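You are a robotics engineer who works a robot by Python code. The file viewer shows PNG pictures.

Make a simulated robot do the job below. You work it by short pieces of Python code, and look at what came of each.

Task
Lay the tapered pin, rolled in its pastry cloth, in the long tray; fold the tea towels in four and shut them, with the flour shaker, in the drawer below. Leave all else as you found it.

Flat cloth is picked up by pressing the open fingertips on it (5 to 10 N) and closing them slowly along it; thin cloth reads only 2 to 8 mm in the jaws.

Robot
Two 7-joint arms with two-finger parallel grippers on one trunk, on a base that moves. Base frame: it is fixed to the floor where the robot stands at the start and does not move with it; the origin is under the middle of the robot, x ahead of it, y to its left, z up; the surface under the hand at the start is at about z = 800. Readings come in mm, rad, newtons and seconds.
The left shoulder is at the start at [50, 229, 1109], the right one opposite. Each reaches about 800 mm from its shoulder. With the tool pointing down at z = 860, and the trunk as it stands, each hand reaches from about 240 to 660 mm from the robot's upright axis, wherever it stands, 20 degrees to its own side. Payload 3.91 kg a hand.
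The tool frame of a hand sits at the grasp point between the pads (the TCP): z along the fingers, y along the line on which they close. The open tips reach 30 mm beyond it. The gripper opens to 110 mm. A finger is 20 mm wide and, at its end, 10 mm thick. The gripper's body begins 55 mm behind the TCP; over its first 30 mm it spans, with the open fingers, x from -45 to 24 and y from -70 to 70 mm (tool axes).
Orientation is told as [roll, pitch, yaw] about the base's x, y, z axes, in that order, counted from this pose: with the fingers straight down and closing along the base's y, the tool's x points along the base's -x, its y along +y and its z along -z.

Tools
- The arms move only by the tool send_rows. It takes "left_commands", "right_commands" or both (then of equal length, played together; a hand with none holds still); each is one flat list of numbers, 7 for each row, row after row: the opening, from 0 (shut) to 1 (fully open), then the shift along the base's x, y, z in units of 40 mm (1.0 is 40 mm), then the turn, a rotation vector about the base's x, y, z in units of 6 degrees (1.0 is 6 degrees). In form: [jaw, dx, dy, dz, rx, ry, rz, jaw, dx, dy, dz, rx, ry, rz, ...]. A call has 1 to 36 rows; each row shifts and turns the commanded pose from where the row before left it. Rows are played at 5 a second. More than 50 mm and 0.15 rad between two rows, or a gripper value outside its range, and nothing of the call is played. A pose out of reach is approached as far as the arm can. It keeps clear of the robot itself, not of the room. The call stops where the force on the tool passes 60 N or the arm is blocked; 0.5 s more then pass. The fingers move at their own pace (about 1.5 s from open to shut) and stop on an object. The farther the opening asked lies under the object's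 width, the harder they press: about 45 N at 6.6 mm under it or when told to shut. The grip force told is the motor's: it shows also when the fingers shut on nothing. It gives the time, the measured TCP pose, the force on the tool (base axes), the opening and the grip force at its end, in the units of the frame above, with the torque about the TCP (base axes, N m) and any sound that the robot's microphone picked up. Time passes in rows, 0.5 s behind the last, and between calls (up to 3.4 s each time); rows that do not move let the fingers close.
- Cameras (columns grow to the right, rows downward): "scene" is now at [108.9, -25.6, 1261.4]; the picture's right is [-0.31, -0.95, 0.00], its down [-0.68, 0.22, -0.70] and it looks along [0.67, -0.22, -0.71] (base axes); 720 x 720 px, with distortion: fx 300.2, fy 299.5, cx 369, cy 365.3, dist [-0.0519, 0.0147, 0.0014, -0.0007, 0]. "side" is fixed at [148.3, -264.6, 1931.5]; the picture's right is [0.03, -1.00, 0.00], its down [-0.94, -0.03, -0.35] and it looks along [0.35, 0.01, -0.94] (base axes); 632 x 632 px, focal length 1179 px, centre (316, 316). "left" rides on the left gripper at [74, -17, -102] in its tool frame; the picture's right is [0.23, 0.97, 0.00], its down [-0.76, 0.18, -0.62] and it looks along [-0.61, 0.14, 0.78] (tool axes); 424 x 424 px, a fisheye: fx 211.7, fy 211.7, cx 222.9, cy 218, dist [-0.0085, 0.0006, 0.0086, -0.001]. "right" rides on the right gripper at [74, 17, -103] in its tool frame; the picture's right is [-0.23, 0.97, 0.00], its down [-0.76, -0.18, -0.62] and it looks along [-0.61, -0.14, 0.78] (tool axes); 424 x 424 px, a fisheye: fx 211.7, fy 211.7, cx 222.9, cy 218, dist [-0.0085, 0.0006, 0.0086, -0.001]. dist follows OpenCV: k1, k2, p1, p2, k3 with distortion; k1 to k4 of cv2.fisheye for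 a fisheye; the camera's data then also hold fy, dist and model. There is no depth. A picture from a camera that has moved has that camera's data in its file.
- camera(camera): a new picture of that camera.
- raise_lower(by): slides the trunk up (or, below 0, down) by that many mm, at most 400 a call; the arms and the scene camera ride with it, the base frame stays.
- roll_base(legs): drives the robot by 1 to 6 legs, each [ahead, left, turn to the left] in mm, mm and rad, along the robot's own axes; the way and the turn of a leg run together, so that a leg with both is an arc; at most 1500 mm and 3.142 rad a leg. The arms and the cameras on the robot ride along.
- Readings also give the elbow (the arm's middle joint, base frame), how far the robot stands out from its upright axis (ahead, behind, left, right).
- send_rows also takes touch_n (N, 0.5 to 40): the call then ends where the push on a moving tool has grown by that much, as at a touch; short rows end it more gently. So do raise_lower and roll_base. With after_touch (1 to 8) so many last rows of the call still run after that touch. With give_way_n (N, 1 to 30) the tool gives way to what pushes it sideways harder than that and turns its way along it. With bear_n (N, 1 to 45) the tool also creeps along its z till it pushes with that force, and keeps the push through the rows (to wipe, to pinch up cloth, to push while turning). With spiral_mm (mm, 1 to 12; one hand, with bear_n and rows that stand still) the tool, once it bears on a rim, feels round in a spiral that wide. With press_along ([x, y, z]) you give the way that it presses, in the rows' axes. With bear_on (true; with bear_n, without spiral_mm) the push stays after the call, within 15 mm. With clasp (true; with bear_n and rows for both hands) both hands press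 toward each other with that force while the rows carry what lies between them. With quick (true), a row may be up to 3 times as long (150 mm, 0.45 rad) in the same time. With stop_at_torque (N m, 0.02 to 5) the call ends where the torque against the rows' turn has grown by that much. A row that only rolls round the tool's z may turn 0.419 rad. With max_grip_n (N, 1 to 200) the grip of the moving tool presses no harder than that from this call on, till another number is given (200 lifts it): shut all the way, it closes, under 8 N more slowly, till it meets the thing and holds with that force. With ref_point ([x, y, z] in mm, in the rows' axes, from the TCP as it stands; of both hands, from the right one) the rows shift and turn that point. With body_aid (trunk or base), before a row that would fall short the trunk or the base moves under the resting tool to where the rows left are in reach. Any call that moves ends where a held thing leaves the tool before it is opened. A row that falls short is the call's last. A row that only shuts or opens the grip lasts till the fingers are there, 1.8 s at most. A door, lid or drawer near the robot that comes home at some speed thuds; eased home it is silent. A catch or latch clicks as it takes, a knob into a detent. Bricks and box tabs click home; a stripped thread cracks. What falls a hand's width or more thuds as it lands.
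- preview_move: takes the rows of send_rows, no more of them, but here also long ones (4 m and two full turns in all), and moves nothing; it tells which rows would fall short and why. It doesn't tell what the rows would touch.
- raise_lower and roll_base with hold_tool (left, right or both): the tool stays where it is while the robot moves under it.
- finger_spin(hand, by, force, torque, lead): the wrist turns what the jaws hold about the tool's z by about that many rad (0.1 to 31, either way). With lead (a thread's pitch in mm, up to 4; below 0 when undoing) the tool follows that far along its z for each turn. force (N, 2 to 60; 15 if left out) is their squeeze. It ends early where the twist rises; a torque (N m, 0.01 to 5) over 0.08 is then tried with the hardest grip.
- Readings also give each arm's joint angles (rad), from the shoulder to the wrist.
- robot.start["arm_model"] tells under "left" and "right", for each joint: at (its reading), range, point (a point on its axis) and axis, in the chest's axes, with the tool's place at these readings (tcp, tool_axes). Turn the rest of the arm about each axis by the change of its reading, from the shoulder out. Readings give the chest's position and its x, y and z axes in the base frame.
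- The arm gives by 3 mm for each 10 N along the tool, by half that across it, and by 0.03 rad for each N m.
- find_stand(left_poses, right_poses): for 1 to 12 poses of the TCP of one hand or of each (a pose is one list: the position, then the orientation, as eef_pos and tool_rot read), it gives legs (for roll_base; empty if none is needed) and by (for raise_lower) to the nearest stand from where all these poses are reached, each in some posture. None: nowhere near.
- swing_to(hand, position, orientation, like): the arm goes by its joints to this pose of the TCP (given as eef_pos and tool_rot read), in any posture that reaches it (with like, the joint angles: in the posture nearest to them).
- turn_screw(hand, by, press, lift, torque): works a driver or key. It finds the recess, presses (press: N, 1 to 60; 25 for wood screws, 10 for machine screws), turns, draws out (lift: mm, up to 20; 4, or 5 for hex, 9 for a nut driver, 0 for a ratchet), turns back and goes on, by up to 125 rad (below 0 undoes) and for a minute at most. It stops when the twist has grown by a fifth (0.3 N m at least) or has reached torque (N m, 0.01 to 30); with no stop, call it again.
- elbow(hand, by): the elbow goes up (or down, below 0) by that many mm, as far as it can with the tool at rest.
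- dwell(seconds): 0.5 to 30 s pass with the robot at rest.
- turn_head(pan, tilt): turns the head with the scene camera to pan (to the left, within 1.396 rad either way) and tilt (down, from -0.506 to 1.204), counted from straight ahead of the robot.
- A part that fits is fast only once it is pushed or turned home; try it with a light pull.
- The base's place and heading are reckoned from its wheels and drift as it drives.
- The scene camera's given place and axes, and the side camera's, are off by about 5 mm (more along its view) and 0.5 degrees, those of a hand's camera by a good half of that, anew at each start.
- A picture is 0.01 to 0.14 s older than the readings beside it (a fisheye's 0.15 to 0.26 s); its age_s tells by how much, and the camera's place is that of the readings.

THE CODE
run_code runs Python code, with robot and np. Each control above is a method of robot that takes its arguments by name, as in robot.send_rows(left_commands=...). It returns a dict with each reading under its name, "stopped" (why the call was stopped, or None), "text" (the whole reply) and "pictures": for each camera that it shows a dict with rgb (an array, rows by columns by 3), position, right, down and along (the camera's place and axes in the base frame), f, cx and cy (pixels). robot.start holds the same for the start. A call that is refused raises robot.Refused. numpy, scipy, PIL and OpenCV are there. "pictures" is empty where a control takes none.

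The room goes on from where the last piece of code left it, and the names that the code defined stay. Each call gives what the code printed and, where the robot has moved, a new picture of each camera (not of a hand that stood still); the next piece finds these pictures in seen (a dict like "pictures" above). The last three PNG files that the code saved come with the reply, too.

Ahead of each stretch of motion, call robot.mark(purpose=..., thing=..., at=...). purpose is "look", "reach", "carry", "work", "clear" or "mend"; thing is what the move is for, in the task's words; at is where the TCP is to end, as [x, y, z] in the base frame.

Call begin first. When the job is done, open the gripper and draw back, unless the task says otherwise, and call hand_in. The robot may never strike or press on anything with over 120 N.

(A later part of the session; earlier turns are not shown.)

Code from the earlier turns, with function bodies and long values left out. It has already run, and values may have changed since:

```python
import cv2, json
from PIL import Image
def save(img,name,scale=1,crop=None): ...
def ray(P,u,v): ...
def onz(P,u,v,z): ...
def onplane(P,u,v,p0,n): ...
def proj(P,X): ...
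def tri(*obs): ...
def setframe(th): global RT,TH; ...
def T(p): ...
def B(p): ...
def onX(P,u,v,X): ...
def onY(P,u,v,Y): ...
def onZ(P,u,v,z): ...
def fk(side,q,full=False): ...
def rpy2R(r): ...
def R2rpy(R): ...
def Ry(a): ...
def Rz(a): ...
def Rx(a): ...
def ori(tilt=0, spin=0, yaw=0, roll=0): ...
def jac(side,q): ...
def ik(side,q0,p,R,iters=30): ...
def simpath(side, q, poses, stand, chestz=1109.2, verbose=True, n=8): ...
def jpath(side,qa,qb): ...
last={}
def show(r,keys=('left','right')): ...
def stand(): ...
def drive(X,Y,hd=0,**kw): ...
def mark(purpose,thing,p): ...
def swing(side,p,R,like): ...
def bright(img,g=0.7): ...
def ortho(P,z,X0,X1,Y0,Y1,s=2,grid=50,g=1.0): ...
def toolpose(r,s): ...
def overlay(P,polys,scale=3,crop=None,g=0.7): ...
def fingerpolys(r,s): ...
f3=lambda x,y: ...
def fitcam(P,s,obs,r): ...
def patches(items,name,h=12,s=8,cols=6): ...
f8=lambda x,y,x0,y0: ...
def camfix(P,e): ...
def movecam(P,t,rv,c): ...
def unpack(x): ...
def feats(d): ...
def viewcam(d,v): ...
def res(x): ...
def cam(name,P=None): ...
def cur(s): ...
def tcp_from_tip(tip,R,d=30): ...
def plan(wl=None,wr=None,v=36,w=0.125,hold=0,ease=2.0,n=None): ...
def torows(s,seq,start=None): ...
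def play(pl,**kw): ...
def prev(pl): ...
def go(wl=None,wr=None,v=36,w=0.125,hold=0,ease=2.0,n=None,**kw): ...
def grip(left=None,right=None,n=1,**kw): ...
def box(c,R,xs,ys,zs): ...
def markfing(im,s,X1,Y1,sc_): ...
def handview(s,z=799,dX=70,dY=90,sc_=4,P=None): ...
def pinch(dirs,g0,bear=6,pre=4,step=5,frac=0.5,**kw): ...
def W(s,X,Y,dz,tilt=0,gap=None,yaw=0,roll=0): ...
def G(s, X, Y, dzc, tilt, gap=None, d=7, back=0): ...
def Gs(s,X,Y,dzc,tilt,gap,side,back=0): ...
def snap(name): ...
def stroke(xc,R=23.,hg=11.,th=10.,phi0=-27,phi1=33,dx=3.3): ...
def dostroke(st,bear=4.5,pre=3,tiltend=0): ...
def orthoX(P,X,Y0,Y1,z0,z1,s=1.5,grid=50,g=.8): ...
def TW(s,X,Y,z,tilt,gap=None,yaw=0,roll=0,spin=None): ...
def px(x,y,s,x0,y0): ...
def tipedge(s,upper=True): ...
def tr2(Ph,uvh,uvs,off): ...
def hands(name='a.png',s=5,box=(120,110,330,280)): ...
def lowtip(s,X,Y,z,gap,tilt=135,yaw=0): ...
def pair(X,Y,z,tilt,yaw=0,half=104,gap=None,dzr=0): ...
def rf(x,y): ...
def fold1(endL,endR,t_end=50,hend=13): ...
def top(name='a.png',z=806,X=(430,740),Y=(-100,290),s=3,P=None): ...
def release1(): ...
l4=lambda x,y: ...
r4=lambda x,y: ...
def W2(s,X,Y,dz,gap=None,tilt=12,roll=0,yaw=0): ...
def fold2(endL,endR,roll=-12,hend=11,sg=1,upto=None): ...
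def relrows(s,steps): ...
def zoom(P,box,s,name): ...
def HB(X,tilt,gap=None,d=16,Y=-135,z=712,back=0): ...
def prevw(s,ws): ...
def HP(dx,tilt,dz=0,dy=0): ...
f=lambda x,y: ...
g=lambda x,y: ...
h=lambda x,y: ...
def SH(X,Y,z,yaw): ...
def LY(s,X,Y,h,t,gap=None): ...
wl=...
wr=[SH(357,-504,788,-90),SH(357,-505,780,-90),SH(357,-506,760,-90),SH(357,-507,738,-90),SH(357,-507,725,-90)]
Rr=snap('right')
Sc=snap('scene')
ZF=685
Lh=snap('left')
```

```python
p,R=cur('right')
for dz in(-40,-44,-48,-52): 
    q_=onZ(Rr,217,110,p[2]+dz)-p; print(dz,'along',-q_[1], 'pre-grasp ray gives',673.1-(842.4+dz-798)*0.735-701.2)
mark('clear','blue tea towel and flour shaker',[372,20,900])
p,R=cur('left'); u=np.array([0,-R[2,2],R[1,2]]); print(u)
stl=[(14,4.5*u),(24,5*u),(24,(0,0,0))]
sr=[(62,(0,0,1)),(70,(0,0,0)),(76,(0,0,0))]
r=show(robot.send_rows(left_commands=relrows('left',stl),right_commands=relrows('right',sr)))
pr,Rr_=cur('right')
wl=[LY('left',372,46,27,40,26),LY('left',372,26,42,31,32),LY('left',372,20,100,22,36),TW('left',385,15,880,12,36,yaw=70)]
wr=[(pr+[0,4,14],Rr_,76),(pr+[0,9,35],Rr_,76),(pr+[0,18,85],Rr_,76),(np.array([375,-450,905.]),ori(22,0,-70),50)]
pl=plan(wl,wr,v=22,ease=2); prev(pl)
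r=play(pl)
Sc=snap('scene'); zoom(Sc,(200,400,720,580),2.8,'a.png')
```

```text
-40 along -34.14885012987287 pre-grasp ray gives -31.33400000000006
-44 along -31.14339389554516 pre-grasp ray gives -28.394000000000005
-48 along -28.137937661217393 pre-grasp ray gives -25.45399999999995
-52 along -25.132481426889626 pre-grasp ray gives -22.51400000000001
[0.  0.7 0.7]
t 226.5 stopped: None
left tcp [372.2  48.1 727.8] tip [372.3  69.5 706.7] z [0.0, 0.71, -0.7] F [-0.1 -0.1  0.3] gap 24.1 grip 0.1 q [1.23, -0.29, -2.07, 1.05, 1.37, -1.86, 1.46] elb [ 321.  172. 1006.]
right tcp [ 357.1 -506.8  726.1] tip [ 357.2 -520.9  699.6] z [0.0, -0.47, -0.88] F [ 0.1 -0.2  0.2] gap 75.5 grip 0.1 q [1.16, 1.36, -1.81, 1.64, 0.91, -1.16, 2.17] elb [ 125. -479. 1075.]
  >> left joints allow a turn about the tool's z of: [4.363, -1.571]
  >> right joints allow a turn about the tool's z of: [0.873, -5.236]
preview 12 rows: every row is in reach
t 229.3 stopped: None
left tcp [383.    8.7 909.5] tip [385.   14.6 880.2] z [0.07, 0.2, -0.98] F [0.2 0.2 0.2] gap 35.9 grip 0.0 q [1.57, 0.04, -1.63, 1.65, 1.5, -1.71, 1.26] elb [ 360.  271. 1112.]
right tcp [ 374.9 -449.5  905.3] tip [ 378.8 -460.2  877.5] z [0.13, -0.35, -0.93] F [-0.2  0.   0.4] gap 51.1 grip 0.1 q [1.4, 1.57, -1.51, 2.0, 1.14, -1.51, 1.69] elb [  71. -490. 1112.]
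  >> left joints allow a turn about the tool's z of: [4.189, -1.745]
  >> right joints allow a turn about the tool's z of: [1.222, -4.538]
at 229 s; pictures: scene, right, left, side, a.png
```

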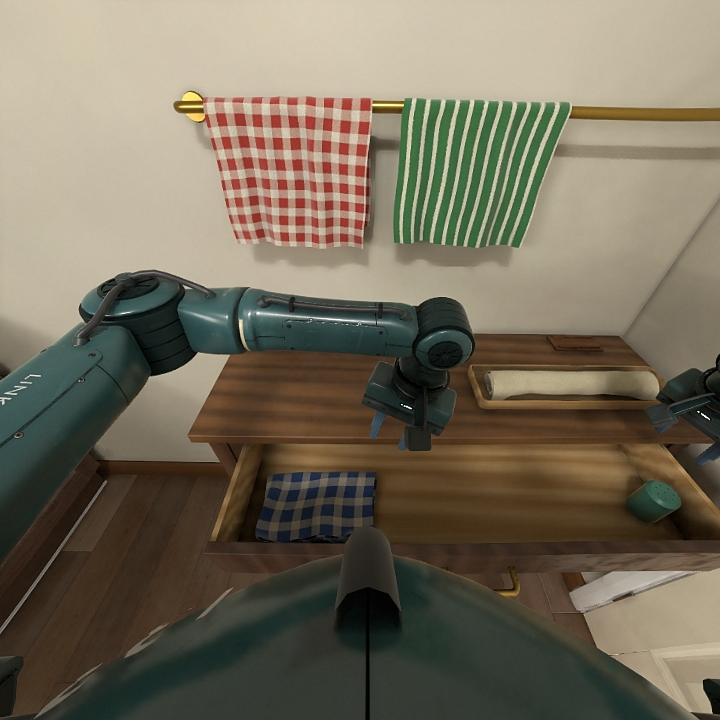

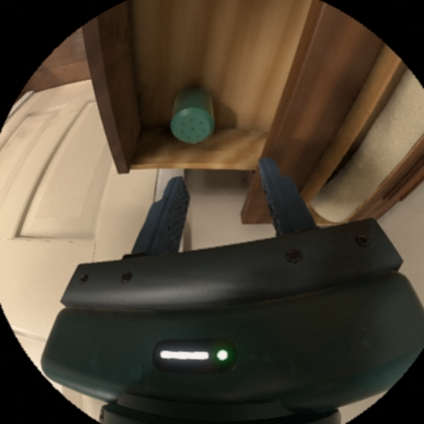

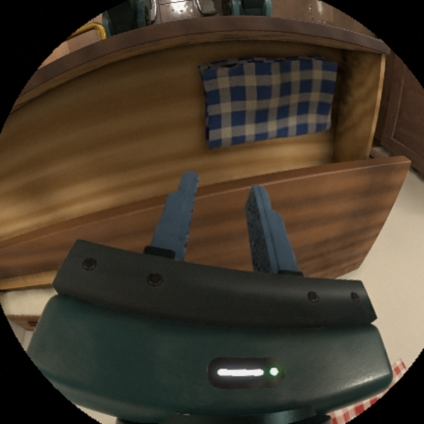

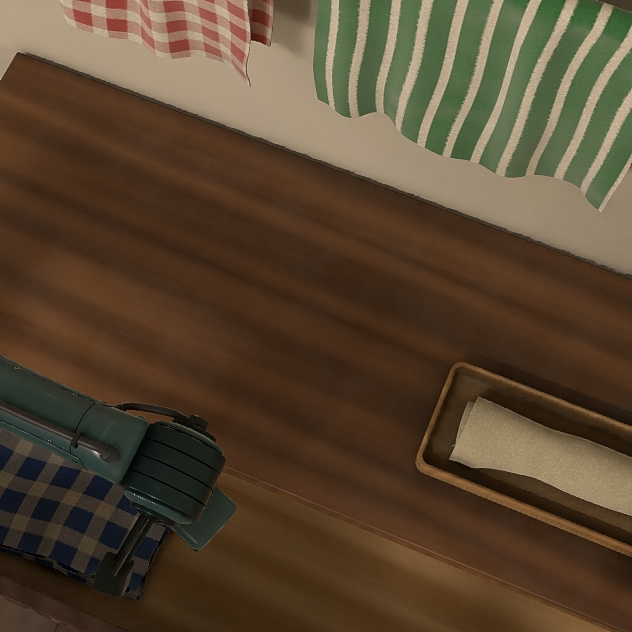

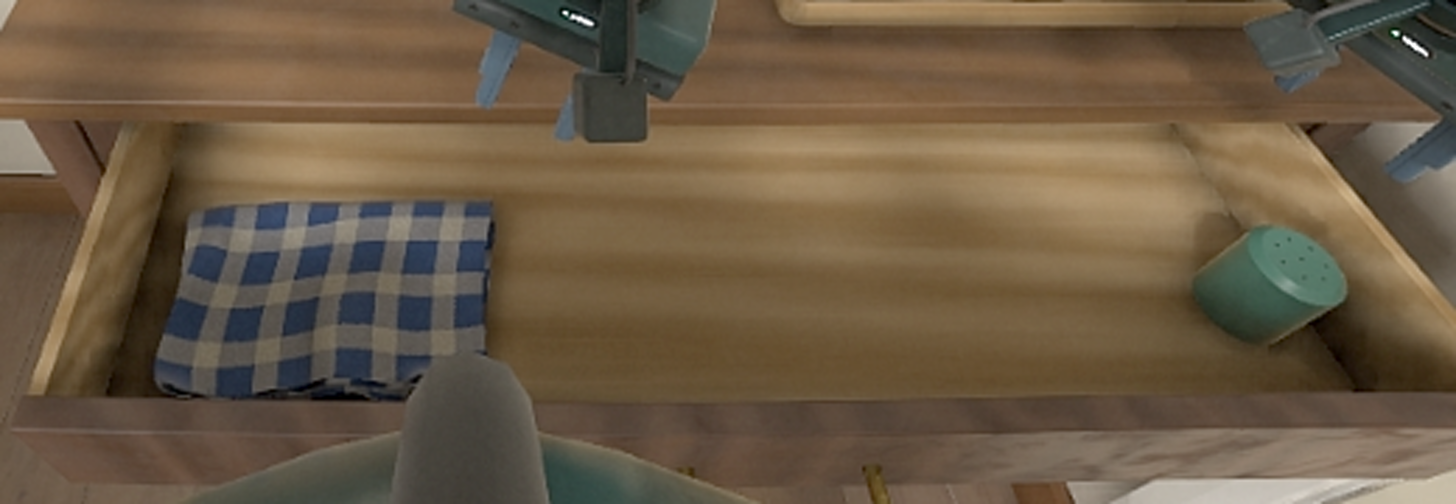

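```python
def simboth(wl,wr,st,cz=1112,q0=None):
    out={}
    for s,w in(('left',wl),('right',wr)):
        print(s); out[s]=simpath(s,np.array(last[s+'_joint angles']) if q0 is None else q0[s],[(p,R) for p,R,g in w],st,cz)
    return out
def pairs(L,half=104,**k):
    a=[pair(*x,half=half,**k) for x in L]; return [x[0] for x in a],[x[1] for x in a]
YG=-128
pathG=[(560,YG,930,60),(620,YG,1000,105),(650,YG,1038,127),(715,YG,1085,135),(640,YG,1230,135),(600,YG+10,1420,130),(570,YG+25,1580,125),(590,YG+50,1520,100),(570,YG+75,1400,70),(480,YG+90,1275,40),(462,-36,1242,38),(584,-36,1114,43),(686,-36,998,48),(560,-36,910,50),(480,-36,816,50),(438,-36,860,50)]
wl,wr=pairs(pathG)
q=simboth(wl,wr,(50,35,0))
```

```text
left
[534. -24. 945.] q [1.89, -0.06, -2.08, 1.84, 0.75, -1.43, 0.59] err 0.0 jump 0.13 elbow [ 396.  229. 1200.] wrist [ 370.  -24. 1040.]
[591. -24. 992.] q [1.76, -0.2, -2.34, 1.6, 0.09, -1.79, 0.78] err 0.0 jump 0.09 elbow [ 398.  189. 1155.] wrist [408. -24. 943.]
[ 626.  -24. 1020.] q [1.58, -0.18, -2.34, 1.27, -0.35, -1.83, 0.71] err 0.0 jump 0.06 elbow [ 402.  194. 1100.] wrist [474. -24. 906.]
[ 694.  -24. 1064.] q [1.47, -0.19, -2.18, 0.85, -0.6, -1.57, 0.75] err 0.0 jump 0.07 elbow [ 398.  188. 1069.] wrist [559. -24. 930.]
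[ 619.  -24. 1209.] q [1.75, 0.03, -1.92, 1.46, -0.57, -1.65, 0.36] err 0.0 jump 0.11 elbow [ 406.  253. 1162.] wrist [ 484.  -24. 1075.]
[ 577.  -14. 1401.] q [2.05, 0.12, -1.59, 1.55, -0.22, -1.44, 0.04] err 0.0 jump 0.05 elbow [ 375.  281. 1255.] wrist [ 432.  -14. 1279.]
[ 545.    1. 1563.] q [2.3, 0.06, -1.36, 1.24, 0.14, -1.21, -0.26] err 0.0 jump 0.06 elbow [ 329.  264. 1322.] wrist [ 390.    1. 1454.]
[ 560.   26. 1515.] q [2.29, 0.1, -1.24, 1.25, 0.56, -1.39, -0.5] err 0.0 jump 0.06 elbow [ 329.  277. 1322.] wrist [ 373.   26. 1482.]
[ 542.   51. 1410.] q [2.23, 0.17, -1.16, 1.38, 0.97, -1.72, -0.53] err 0.0 jump 0.05 elbow [ 338.  300. 1308.] wrist [ 363.   51. 1475.]
[ 461.   66. 1298.] q [2.22, 0.28, -1.19, 1.6, 1.53, -1.94, -0.26] err 0.0 jump 0.08 elbow [ 337.  331. 1302.] wrist [ 339.   66. 1443.]
[ 444.   68. 1266.] q [2.3, 0.35, -1.34, 1.73, 1.68, -1.81, -0.17] err 0.0 jump 0.02 elbow [ 318.  351. 1315.] wrist [ 327.   68. 1415.]
[ 564.   68. 1136.] q [2.07, 0.37, -1.63, 1.76, 1.31, -1.47, -0.17] err 0.0 jump 0.05 elbow [ 360.  359. 1253.] wrist [ 434.   68. 1275.]
[ 664.   68. 1018.] q [1.82, 0.3, -1.8, 1.53, 0.98, -1.19, -0.15] err 0.0 jump 0.04 elbow [ 394.  337. 1183.] wrist [ 523.   68. 1145.]
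[537.  68. 929.] q [1.7, 0.36, -1.9, 2.03, 0.67, -1.43, 0.29] err 0.0 jump 0.08 elbow [ 396.  354. 1143.] wrist [ 392.   68. 1051.]
[457.  68. 835.] q [1.48, 0.27, -2.06, 2.14, 0.41, -1.61, 0.54] err 0.0 jump 0.03 elbow [ 401.  331. 1074.] wrist [312.  68. 957.]
[415.  68. 879.] q [1.53, 0.25, -1.99, 2.31, 0.51, -1.78, 0.58] err 0.0 jump 0.02 elbow [ 405.  322. 1091.] wrist [ 270.   68. 1001.]
right
[ 534. -232.  945.] q [1.51, 1.25, -1.79, 2.32, 0.29, -1.06, -0.08] err 0.0 jump 0.31 elbow [ 215. -482. 1101.] wrist [ 369. -232. 1040.]
[ 591. -232.  992.] q [1.22, 1.1, -1.75, 2.04, -0.85, -1.18, 0.52] err 0.0 jump 0.16 elbow [ 248. -461. 1054.] wrist [ 407. -232.  943.]
[ 626. -232. 1020.] q [1.16, 0.93, -1.7, 1.72, -1.22, -1.33, 0.76] err 0.0 jump 0.05 elbow [ 285. -430. 1029.] wrist [ 474. -232.  906.]
[ 694. -232. 1064.] q [1.23, 0.75, -1.63, 1.38, -1.29, -1.27, 0.91] err 0.0 jump 0.05 elbow [ 326. -392. 1031.] wrist [ 559. -232.  929.]
[ 619. -232. 1209.] q [1.42, 1.02, -1.5, 1.9, -1.02, -1.12, 0.56] err 0.0 jump 0.08 elbow [ 276. -449. 1086.] wrist [ 484. -232. 1074.]
[ 577. -222. 1401.] q [1.86, 1.03, -1.36, 1.96, -0.28, -0.92, 0.06] err 0.0 jump 0.10 elbow [ 269. -449. 1167.] wrist [ 431. -222. 1279.]
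[ 545. -207. 1563.] q [2.27, 0.81, -1.33, 1.63, 0.34, -0.87, -0.39] err 0.0 jump 0.09 elbow [ 271. -406. 1262.] wrist [ 390. -207. 1454.]
[ 560. -182. 1515.] q [2.35, 0.73, -1.34, 1.57, 0.83, -1.15, -0.65] err 0.0 jump 0.07 elbow [ 271. -386. 1286.] wrist [ 373. -182. 1482.]
[ 542. -157. 1410.] q [2.35, 0.69, -1.33, 1.62, 1.23, -1.53, -0.68] err 0.0 jump 0.05 elbow [ 276. -378. 1291.] wrist [ 363. -157. 1475.]
[ 461. -142. 1298.] q [2.36, 0.74, -1.37, 1.79, 1.7, -1.81, -0.49] err 0.0 jump 0.06 elbow [ 268. -389. 1287.] wrist [ 339. -142. 1444.]
[ 444. -140. 1266.] q [2.4, 0.79, -1.44, 1.92, 1.76, -1.76, -0.42] err 0.0 jump 0.02 elbow [ 255. -401. 1284.] wrist [ 327. -140. 1415.]
[ 564. -140. 1136.] q [2.1, 0.81, -1.66, 1.95, 1.33, -1.4, -0.4] err 0.0 jump 0.06 elbow [ 298. -404. 1226.] wrist [ 434. -140. 1275.]
[ 664. -140. 1018.] q [1.81, 0.7, -1.79, 1.73, 0.97, -1.09, -0.35] err 0.0 jump 0.05 elbow [ 343. -380. 1167.] wrist [ 523. -140. 1145.]
[ 537. -140.  929.] q [1.63, 0.88, -1.87, 2.24, 0.54, -1.27, 0.04] err 0.0 jump 0.08 elbow [ 311. -422. 1119.] wrist [ 391. -140. 1051.]
[ 457. -140.  835.] q [1.33, 0.89, -1.99, 2.37, 0.12, -1.4, 0.24] err 0.0 jump 0.06 elbow [ 300. -424. 1054.] wrist [ 311. -140.  957.]
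[ 415. -140.  879.] q [1.28, 0.91, -1.86, 2.49, 0.18, -1.55, 0.17] err 22.1 jump 0.04 elbow [ 295. -427. 1047.] wrist [ 288. -132.  991.]
at 229 s; pictures: none, as the robot has not moved
```

```python
mark('reach','green tea towel, front hem',[626,-128,1020])
r=show(drive(50,35,0)); print(stand())
wl=[TW('left',500,-10,915,40,36,yaw=25),TW('left',585,-30,960,85,36),TW('left',628,-31,1010,112,36),TW('left',655,-31,1040,128,36)]
wr=[TW('right',470,-370,935,25,36,spin=20),TW('right',575,-265,975,78,36,spin=82),TW('right',626,-230,1010,110,36),TW('right',655,-226,1038,128,36)]
pl=plan(wl,wr,v=36,w=0.135,ease=2.5); prev(pl)
q=simboth(wl,wr,stand())
```

```text
t 230.5 stopped: None
left tcp [436.1  -5.7 908.9] tip [438.1   0.3 879.6] z [0.07, 0.2, -0.98] F [0.5 0.1 0.3] gap 35.9 grip 0.0 q [1.57, 0.04, -1.63, 1.64, 1.5, -1.71, 1.26] elb [ 411.  257. 1112.]
right tcp [ 429.4 -464.5  904.3] tip [ 433.3 -475.1  876.5] z [0.13, -0.35, -0.93] F [-0.2  0.3 -0.2] gap 51.1 grip 0.1 q [1.4, 1.57, -1.51, 2.0, 1.14, -1.51, 1.69] elb [ 126. -505. 1112.]
(np.float64(55.35537048005825), np.float64(35.40371391556959), np.float64(0.017294052368858757))
preview 31 rows: every row is in reach
left
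[483. -18. 938.] q [1.83, -0.11, -1.88, 1.72, 1.24, -1.65, 0.7] err 0.0 jump 0.08 elbow [ 403.  212. 1185.] wrist [ 372.  -70. 1084.]
[555. -30. 963.] q [1.89, -0.23, -2.28, 1.78, 0.45, -1.66, 0.82] err 0.0 jump 0.11 elbow [ 393.  180. 1192.] wrist [366. -30. 979.]
[600. -31. 999.] q [1.72, -0.23, -2.37, 1.51, -0.0, -1.84, 0.78] err 0.0 jump 0.06 elbow [ 403.  179. 1141.] wrist [424. -31. 928.]
[ 631.  -31. 1022.] q [1.55, -0.19, -2.31, 1.23, -0.39, -1.82, 0.69] err 0.0 jump 0.05 elbow [ 407.  192. 1092.] wrist [482. -31. 905.]
right
[ 457. -370.  962.] q [1.48, 1.62, -1.4, 2.15, 1.39, -1.26, 0.21] err 0.0 jump 0.21 elbow [ 109. -504. 1115.] wrist [ 377. -370. 1134.]
[ 546. -265.  981.] q [1.24, 1.39, -1.59, 2.32, -0.17, -0.94, 0.24] err 0.0 jump 0.21 elbow [ 178. -495. 1087.] wrist [ 360. -265. 1021.]
[ 598. -230. 1000.] q [1.08, 1.08, -1.6, 2.0, -0.97, -1.18, 0.53] err 0.0 jump 0.12 elbow [ 250. -458. 1034.] wrist [ 419. -230.  935.]
[ 631. -226. 1020.] q [1.06, 0.91, -1.57, 1.7, -1.28, -1.29, 0.74] err 0.0 jump 0.04 elbow [ 285. -426. 1011.] wrist [ 482. -226.  903.]
at 231 s; pictures: scene, right, left, side
```

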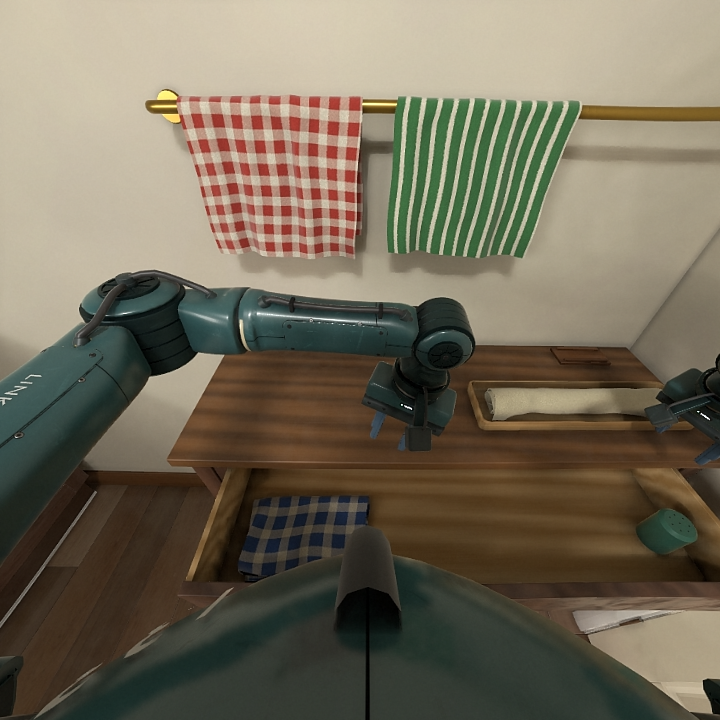

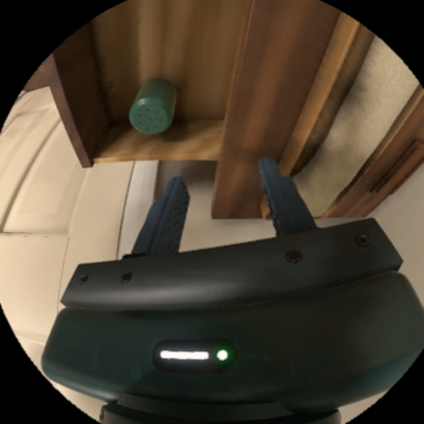

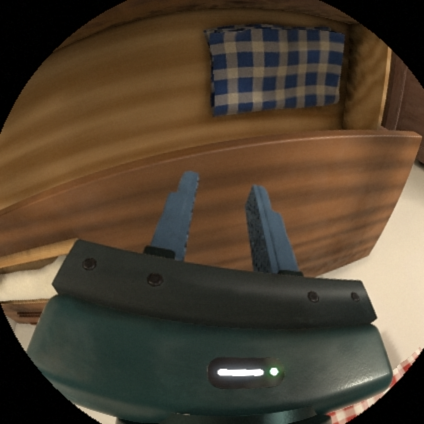

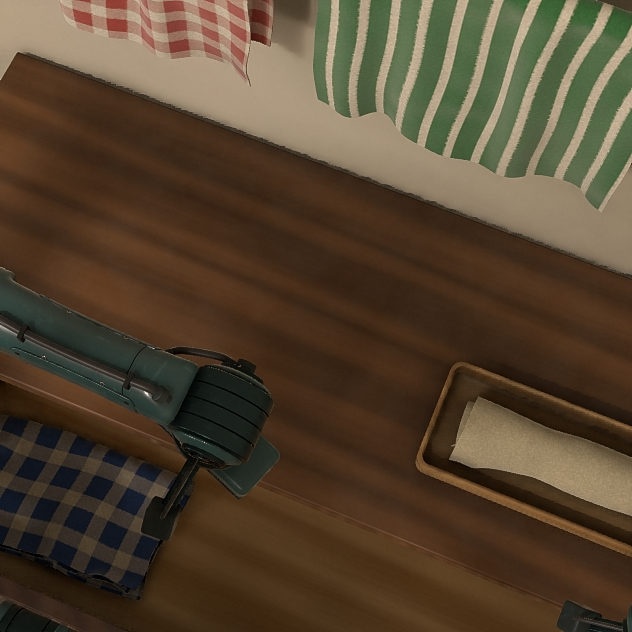

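```python
scD=snap('scene'); sdD=snap('side')
r=play(pl)
Lh=snap('left');Rr=snap('right')
zoom(Lh,(130,80,350,300),5,'a.png'); zoom(Rr,(110,80,330,300),5,'b.png')
Image.fromarray(ortho(sdD,1072,660,760,-280,20,4,grid=20,g=.85)).save('c.png')
```

```text
t 237.0 stopped: None
left tcp [ 631.6  -31.2 1021.6] tip [ 655.2  -31.2 1040. ] z [0.79, 0.0, 0.61] F [0.9 0.3 0.5] gap 35.9 grip 0.0 q [1.49, -0.15, -2.21, 1.21, -0.51, -1.78, 0.63] elb [ 404.  203. 1077.]
right tcp [ 631.5 -226.4 1019.9] tip [ 655.  -226.4 1038.5] z [0.79, 0.0, 0.62] F [-0.5 -0.3 -0.5] gap 36.3 grip 0.1 q [1.1, 0.9, -1.62, 1.69, -1.26, -1.32, 0.75] elb [ 289. -425. 1019.]
  >> left joints allow a turn about the tool's z of: [3.84, -2.618]
  >> right joints allow a turn about the tool's z of: [2.269, -3.84]
at 237 s; pictures: scene, right, left, side, a.png, b.png, c.png
```

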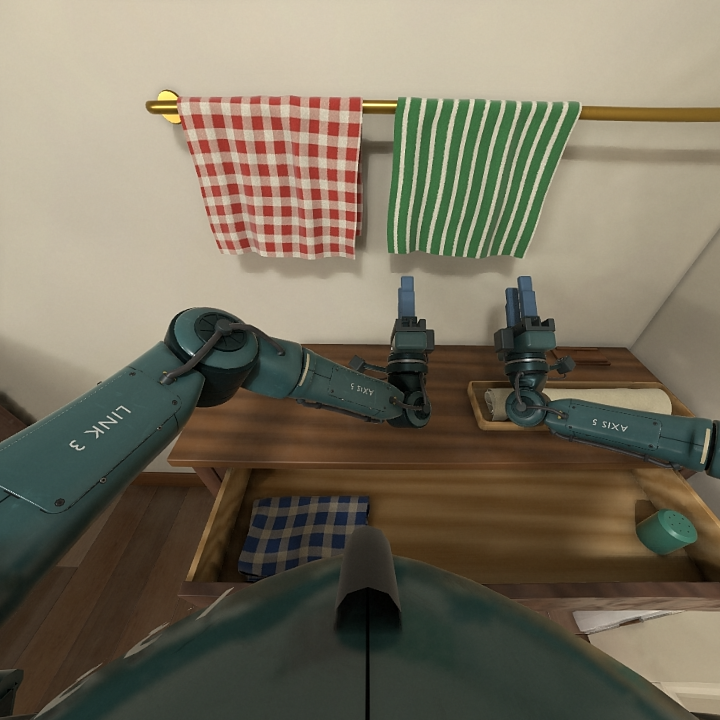

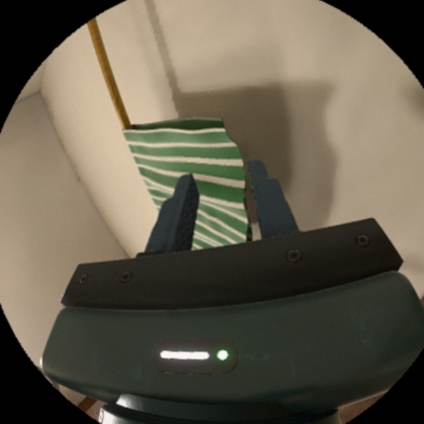

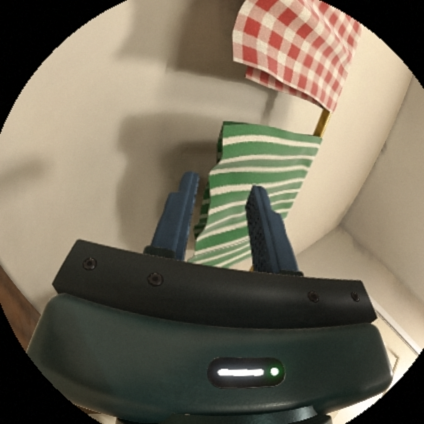

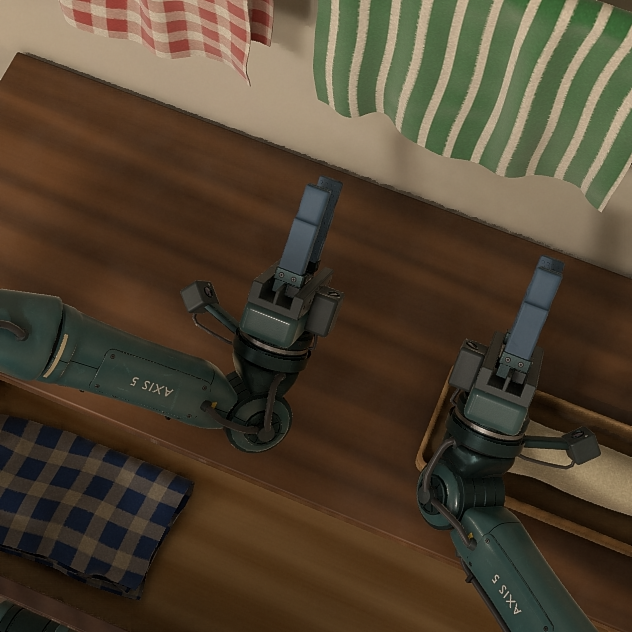

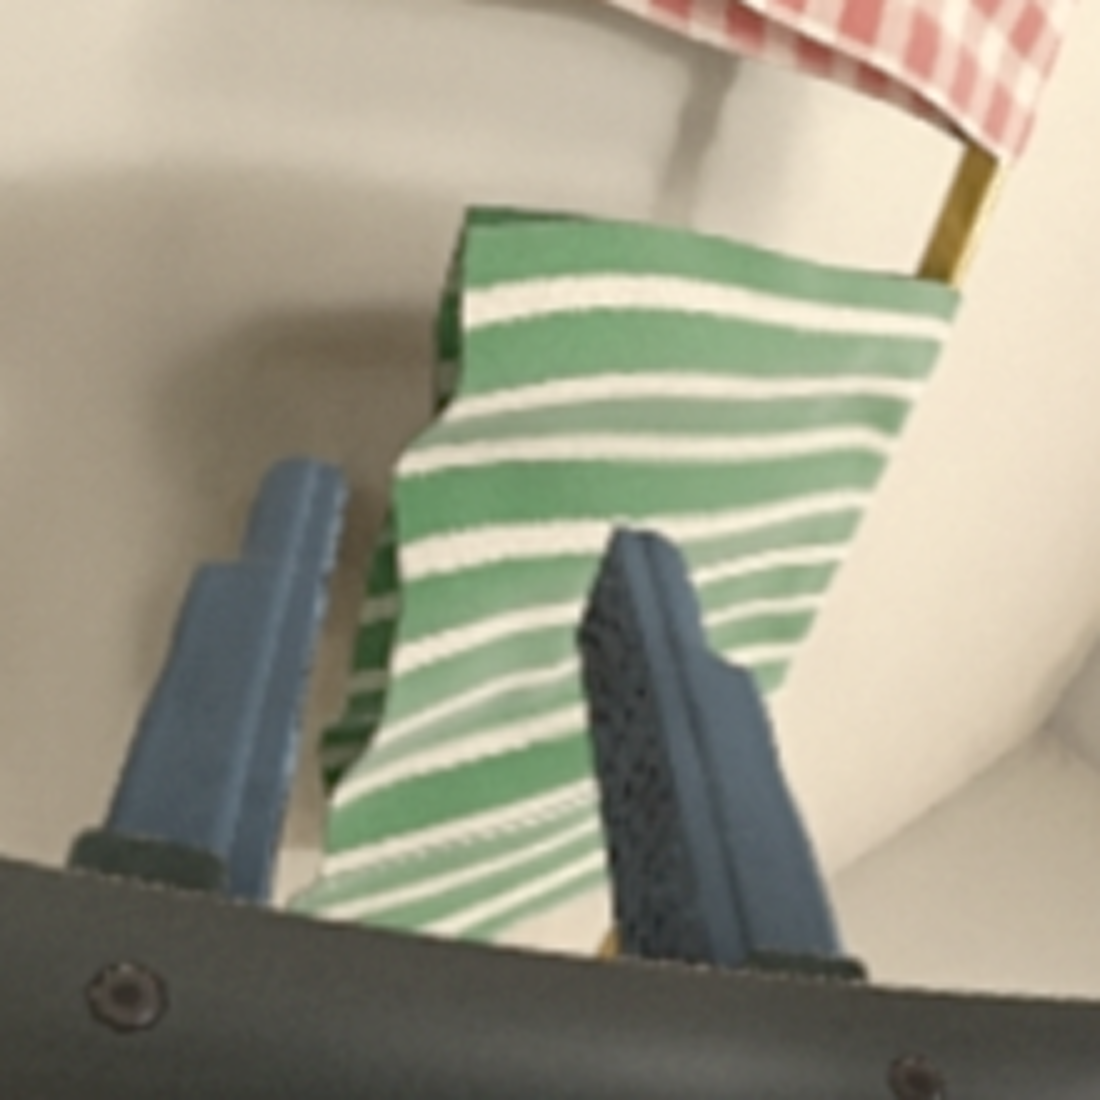

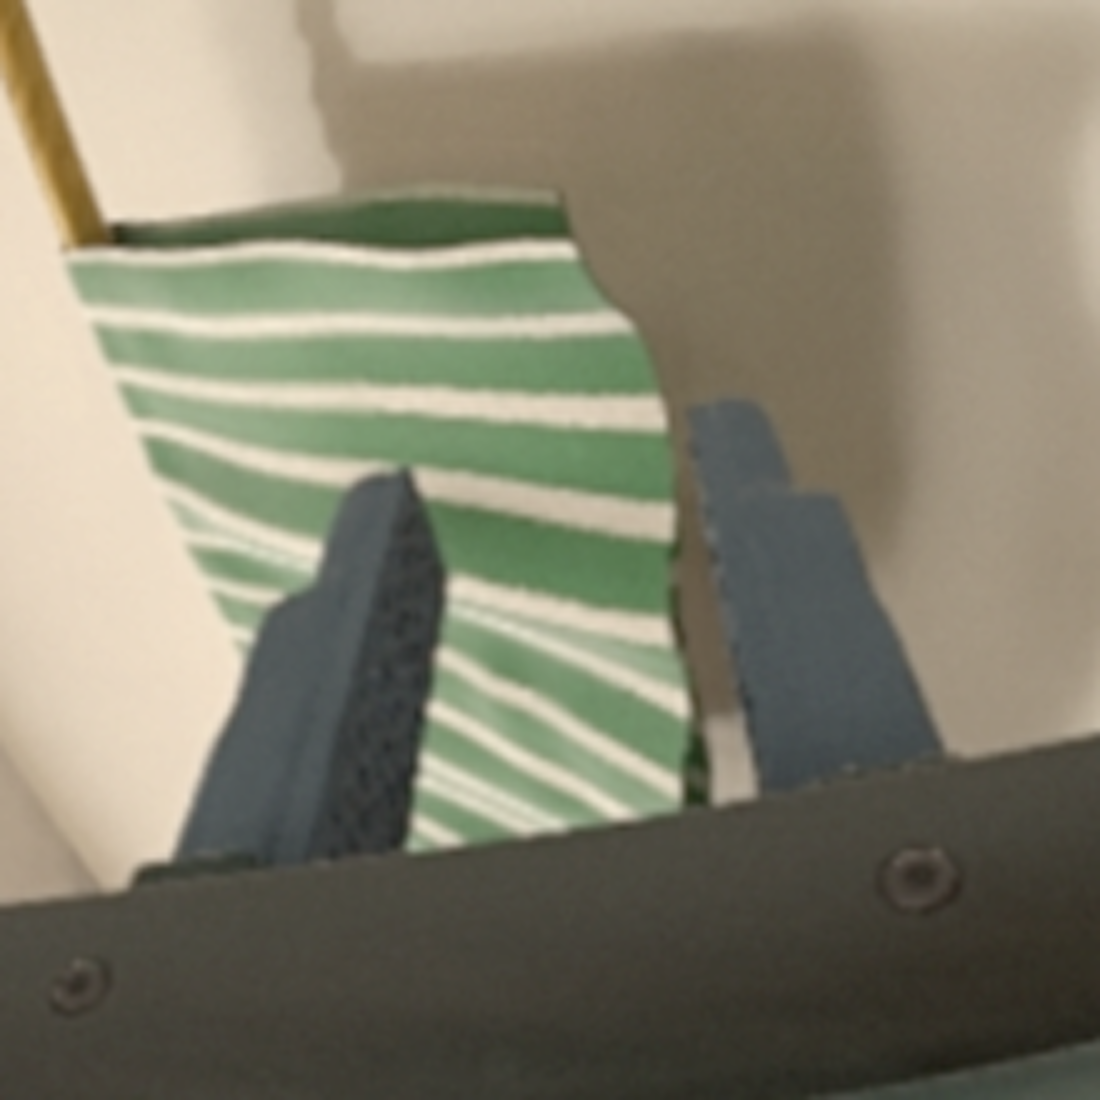

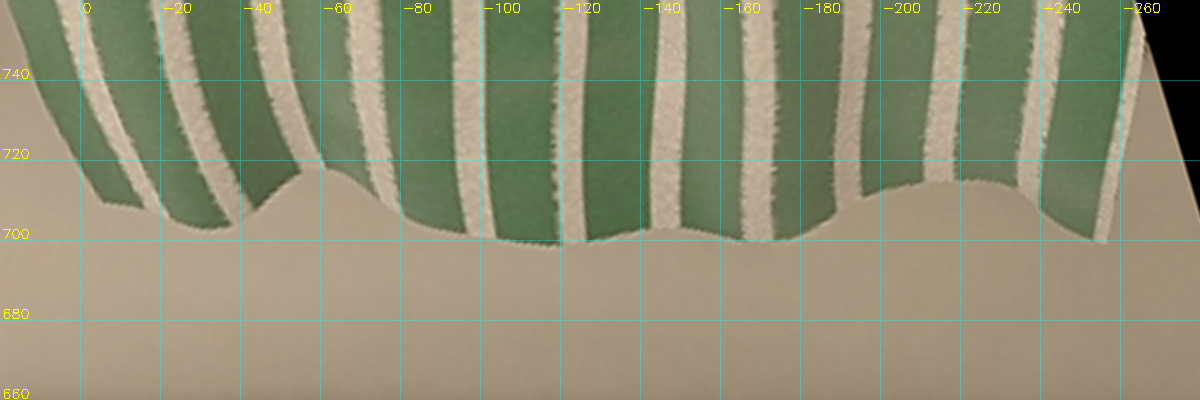

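```python
def sdo(X,Y,z=1072): return proj(sdD,B([X,Y,z]))[0]
gl=lambda x,y:px(x,y,5,130,80); gr=lambda x,y:px(x,y,5,110,80)
for nm,P,uv,sd in(('L corner',Lh,gl(466,225),(709.5,-5.5)),('L s1',Lh,gl(463,308),(706.5,-19)),('L s2',Lh,gl(450,410),(706,-40)),('L s3',Lh,gl(397,465),(717.5,-58)),('R corner',Rr,gr(574,250),(699.5,-255)),('R s2',Rr,gr(630,320),(710,-237)),('R s3',Rr,gr(665,410),(715,-215))):
    X,e=tri((P,*uv),(sdD,*sdo(*sd))); print(nm,T(X).round(1),e,'| on z1072',onZ(P,*uv,1072).round(1))
for X in(715,720,725,730,735): print(X,'L back corner',onX(Lh,*gl(468,208),X).round(),'L back s1',onX(Lh,*gl(444,282),X).round(),'L back s2',onX(Lh,*gl(434,368),X).round(),'R back corner',onX(Rr,*gr(560,192),X).round())
zoom(scD,(375,215,435,275),14,'a.png'); zoom(Lh,(205,110,255,185),14,'b.png'); zoom(snap('scene'),(495,215,555,275),14,'c.png')
```

```text
L corner [ 709.7   -2.4 1072.9] [3.2, 3.2] | on z1072 [ 707.9    1.3 1072. ]
L s1 [ 706.   -16.9 1074.3] [2.5, 2.5] | on z1072 [ 703.   -13.2 1072. ]
L s2 [ 704.6  -38.2 1076.5] [2.7, 2.7] | on z1072 [ 699.5  -32.5 1072. ]
L s3 [ 716.1  -56.4 1076.5] [2.4, 2.4] | on z1072 [ 710.7  -50.3 1072. ]
R corner [ 701.4 -251.3 1066.5] [4.1, 4.1] | on z1072 [ 707.7 -244.8 1072. ]
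R s2 [ 711.9 -233.3 1065.9] [4.1, 4.1] | on z1072 [ 719.2 -225.8 1072. ]
R s3 [ 716.7 -211.6 1065.8] [3.8, 3.8] | on z1072 [ 724.4 -203.1 1072. ]
715 L back corner [ 715.    3. 1078.] L back s1 [ 715.  -13. 1076.] L back s2 [ 715.  -31. 1079.] R back corner [ 715. -254. 1078.]
720 L back corner [ 720.    1. 1082.] L back s1 [ 720.  -14. 1081.] L back s2 [ 720.  -34. 1084.] R back corner [ 720. -253. 1083.]
725 L back corner [ 725.   -0. 1086.] L back s1 [ 725.  -16. 1085.] L back s2 [ 725.  -36. 1088.] R back corner [ 725. -252. 1087.]
730 L back corner [ 730.   -1. 1091.] L back s1 [ 730.  -18. 1089.] L back s2 [ 730.  -39. 1092.] R back corner [ 730. -251. 1091.]
735 L back corner [ 735.   -3. 1095.] L back s1 [ 735.  -20. 1093.] L back s2 [ 735.  -41. 1097.] R back corner [ 735. -249. 1096.]
at 237 s; pictures: a.png, b.png, c.png
```

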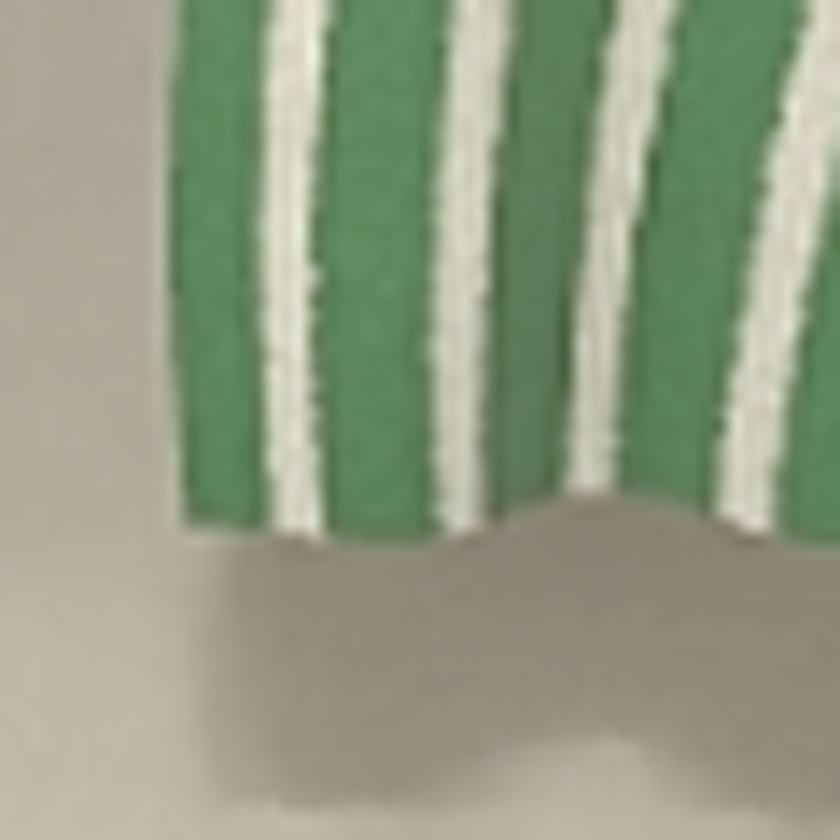

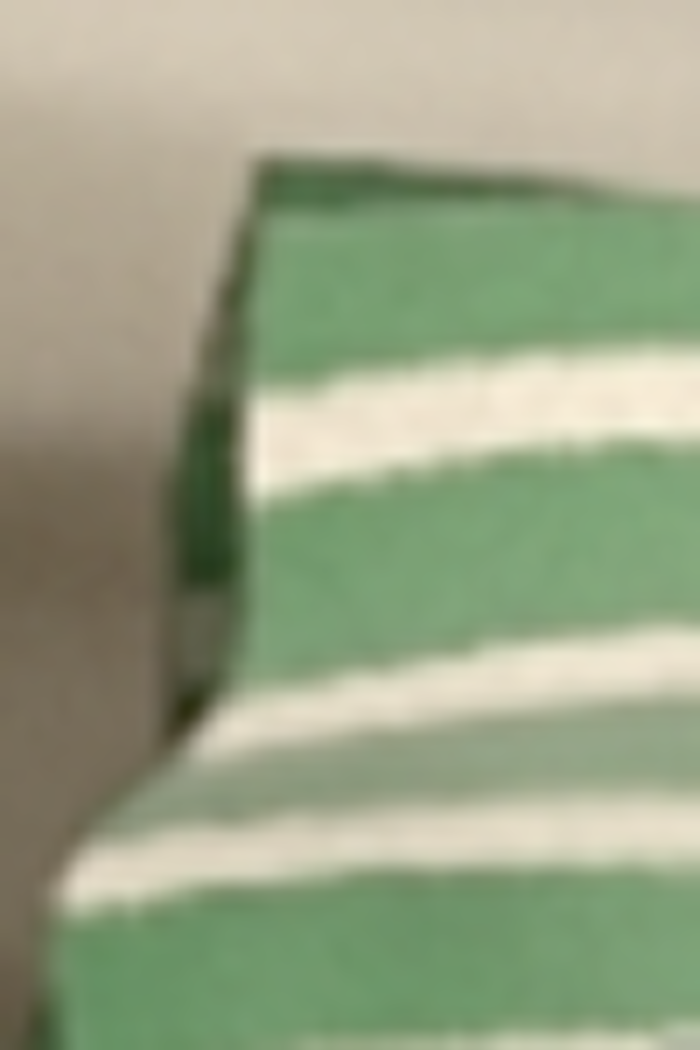

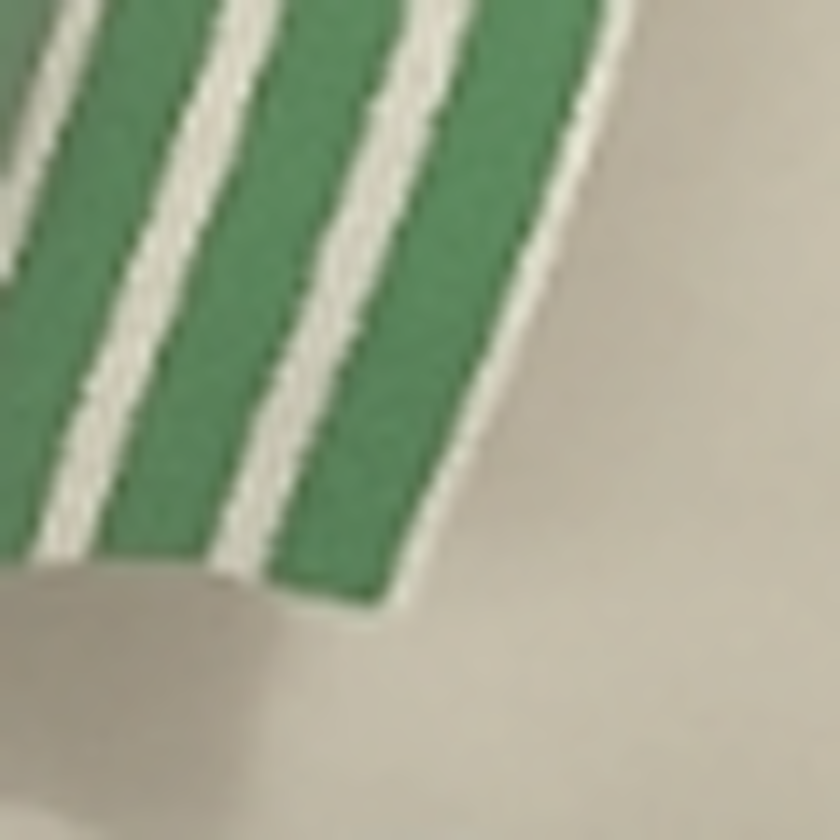

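```python
Sd=snap('side')
it=[]
for s in('left','right'):
    p,R=toolpose(last,s); sg=(1 if s=='left' else -1)
    for k,up in(('u',1),('l',-1)):
        for e in(-10,10):
            X=p+R@np.array([e,sg*up*(last[s+'_finger_gap']/2+0),30]); u,v=proj(Sd,X)[0]; it.append((s[0]+k+str(e),Sd,u,v))
patches(it,'a.png',h=14,s=10,cols=4)
```

```text
at 237 s; pictures: a.png
```

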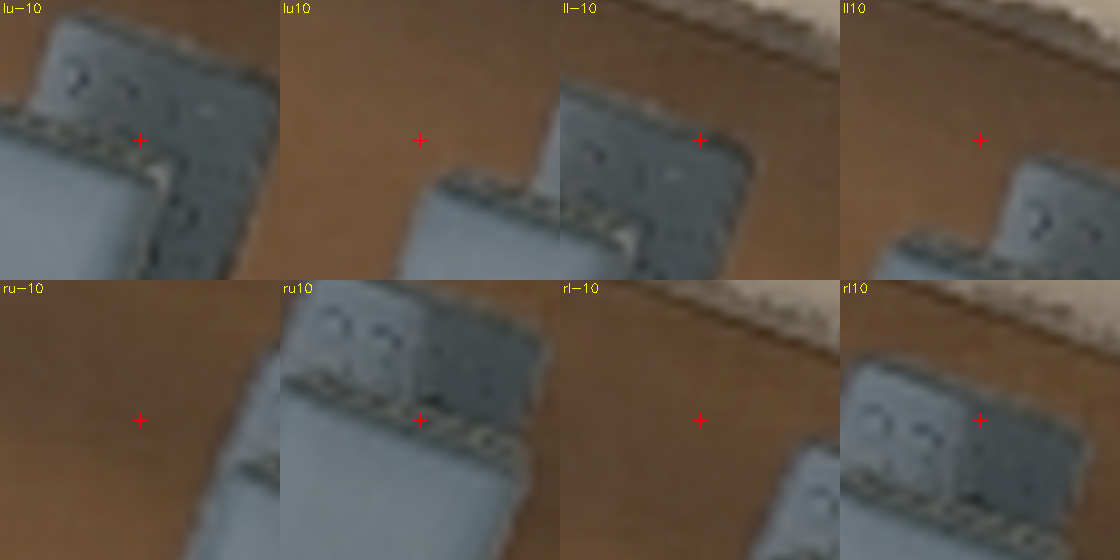

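```python
offS={'left':np.array([3.6,2.0]),'right':np.array([11.2,2.0])}
for nm,P,uv,sd in(('L corner',Lh,gl(466,225),(709.5,-5.5)),('L s1',Lh,gl(463,308),(706.5,-19)),('L s2',Lh,gl(450,410),(706,-40)),('L s3',Lh,gl(397,465),(717.5,-58)),('R corner',Rr,gr(574,250),(699.5,-255)),('R s2',Rr,gr(630,320),(710,-237)),('R s3',Rr,gr(665,410),(715,-215))):
    X,e=tri((P,*uv),(sdD,*(sdo(*sd)-offS['left' if nm[0]=='L' else 'right']))); print(nm,T(X).round(1),e)
```

```text
L corner [ 709.7   -0.7 1073.3] [1.5, 1.5]
L s1 [ 706.   -15.2 1074.5] [0.8, 0.8]
L s2 [ 704.6  -36.4 1076.6] [1.0, 1.0]
L s3 [ 716.   -54.5 1076.5] [0.7, 0.7]
R corner [ 701.1 -246.7 1066.2] [0.4, 0.4]
R s2 [ 711.8 -228.6 1066. ] [0.4, 0.4]
R s3 [ 716.9 -206.6 1066.2] [0.6, 0.6]
at 237 s; pictures: none, as the robot has not moved
```

```python
def hookpath(s,X,Y,z):
    return [lowtip(s,X-22,Y,z-32,36,133),lowtip(s,X+1,Y,z-6,36),lowtip(s,X+7,Y,z+4,36),lowtip(s,X,Y,z+9,36),lowtip(s,X-11,Y,z+13,36)]
r=go(hookpath('left',706,-24,1075.5),hookpath('right',715,-225,1066),v=10,ease=1.5,hold=1)
Lh=snap('left');Rr=snap('right')
Image.fromarray(np.hstack([cv2.resize(bright(P['rgb'])[90:280,130:320],None,fx=4,fy=4,interpolation=cv2.INTER_CUBIC) for P in(Lh,Rr)])).save('a.png')
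```

```text
t 239.5 stopped: None
left tcp [ 659.7  -24.3 1081.5] tip [ 681.   -24.3 1102.7] z [0.71, 0.0, 0.71] F [ 1.1 -0.2  0.4] gap 35.9 grip 0.1 q [1.48, -0.08, -2.03, 1.12, -0.73, -1.64, 0.57] elb [ 407.  221. 1075.]
right tcp [ 669.2 -225.  1071.8] tip [ 690.6 -225.1 1092.9] z [0.71, -0.0, 0.7] F [-0.1 -0.1  0. ] gap 36.3 grip 0.1 q [1.18, 0.83, -1.56, 1.54, -1.29, -1.27, 0.81] elb [ 313. -408. 1028.]
  >> left joints allow a turn about the tool's z of: [3.84, -2.618]
  >> right joints allow a turn about the tool's z of: [2.094, -3.84]
at 240 s; pictures: scene, right, left, side, a.png
```

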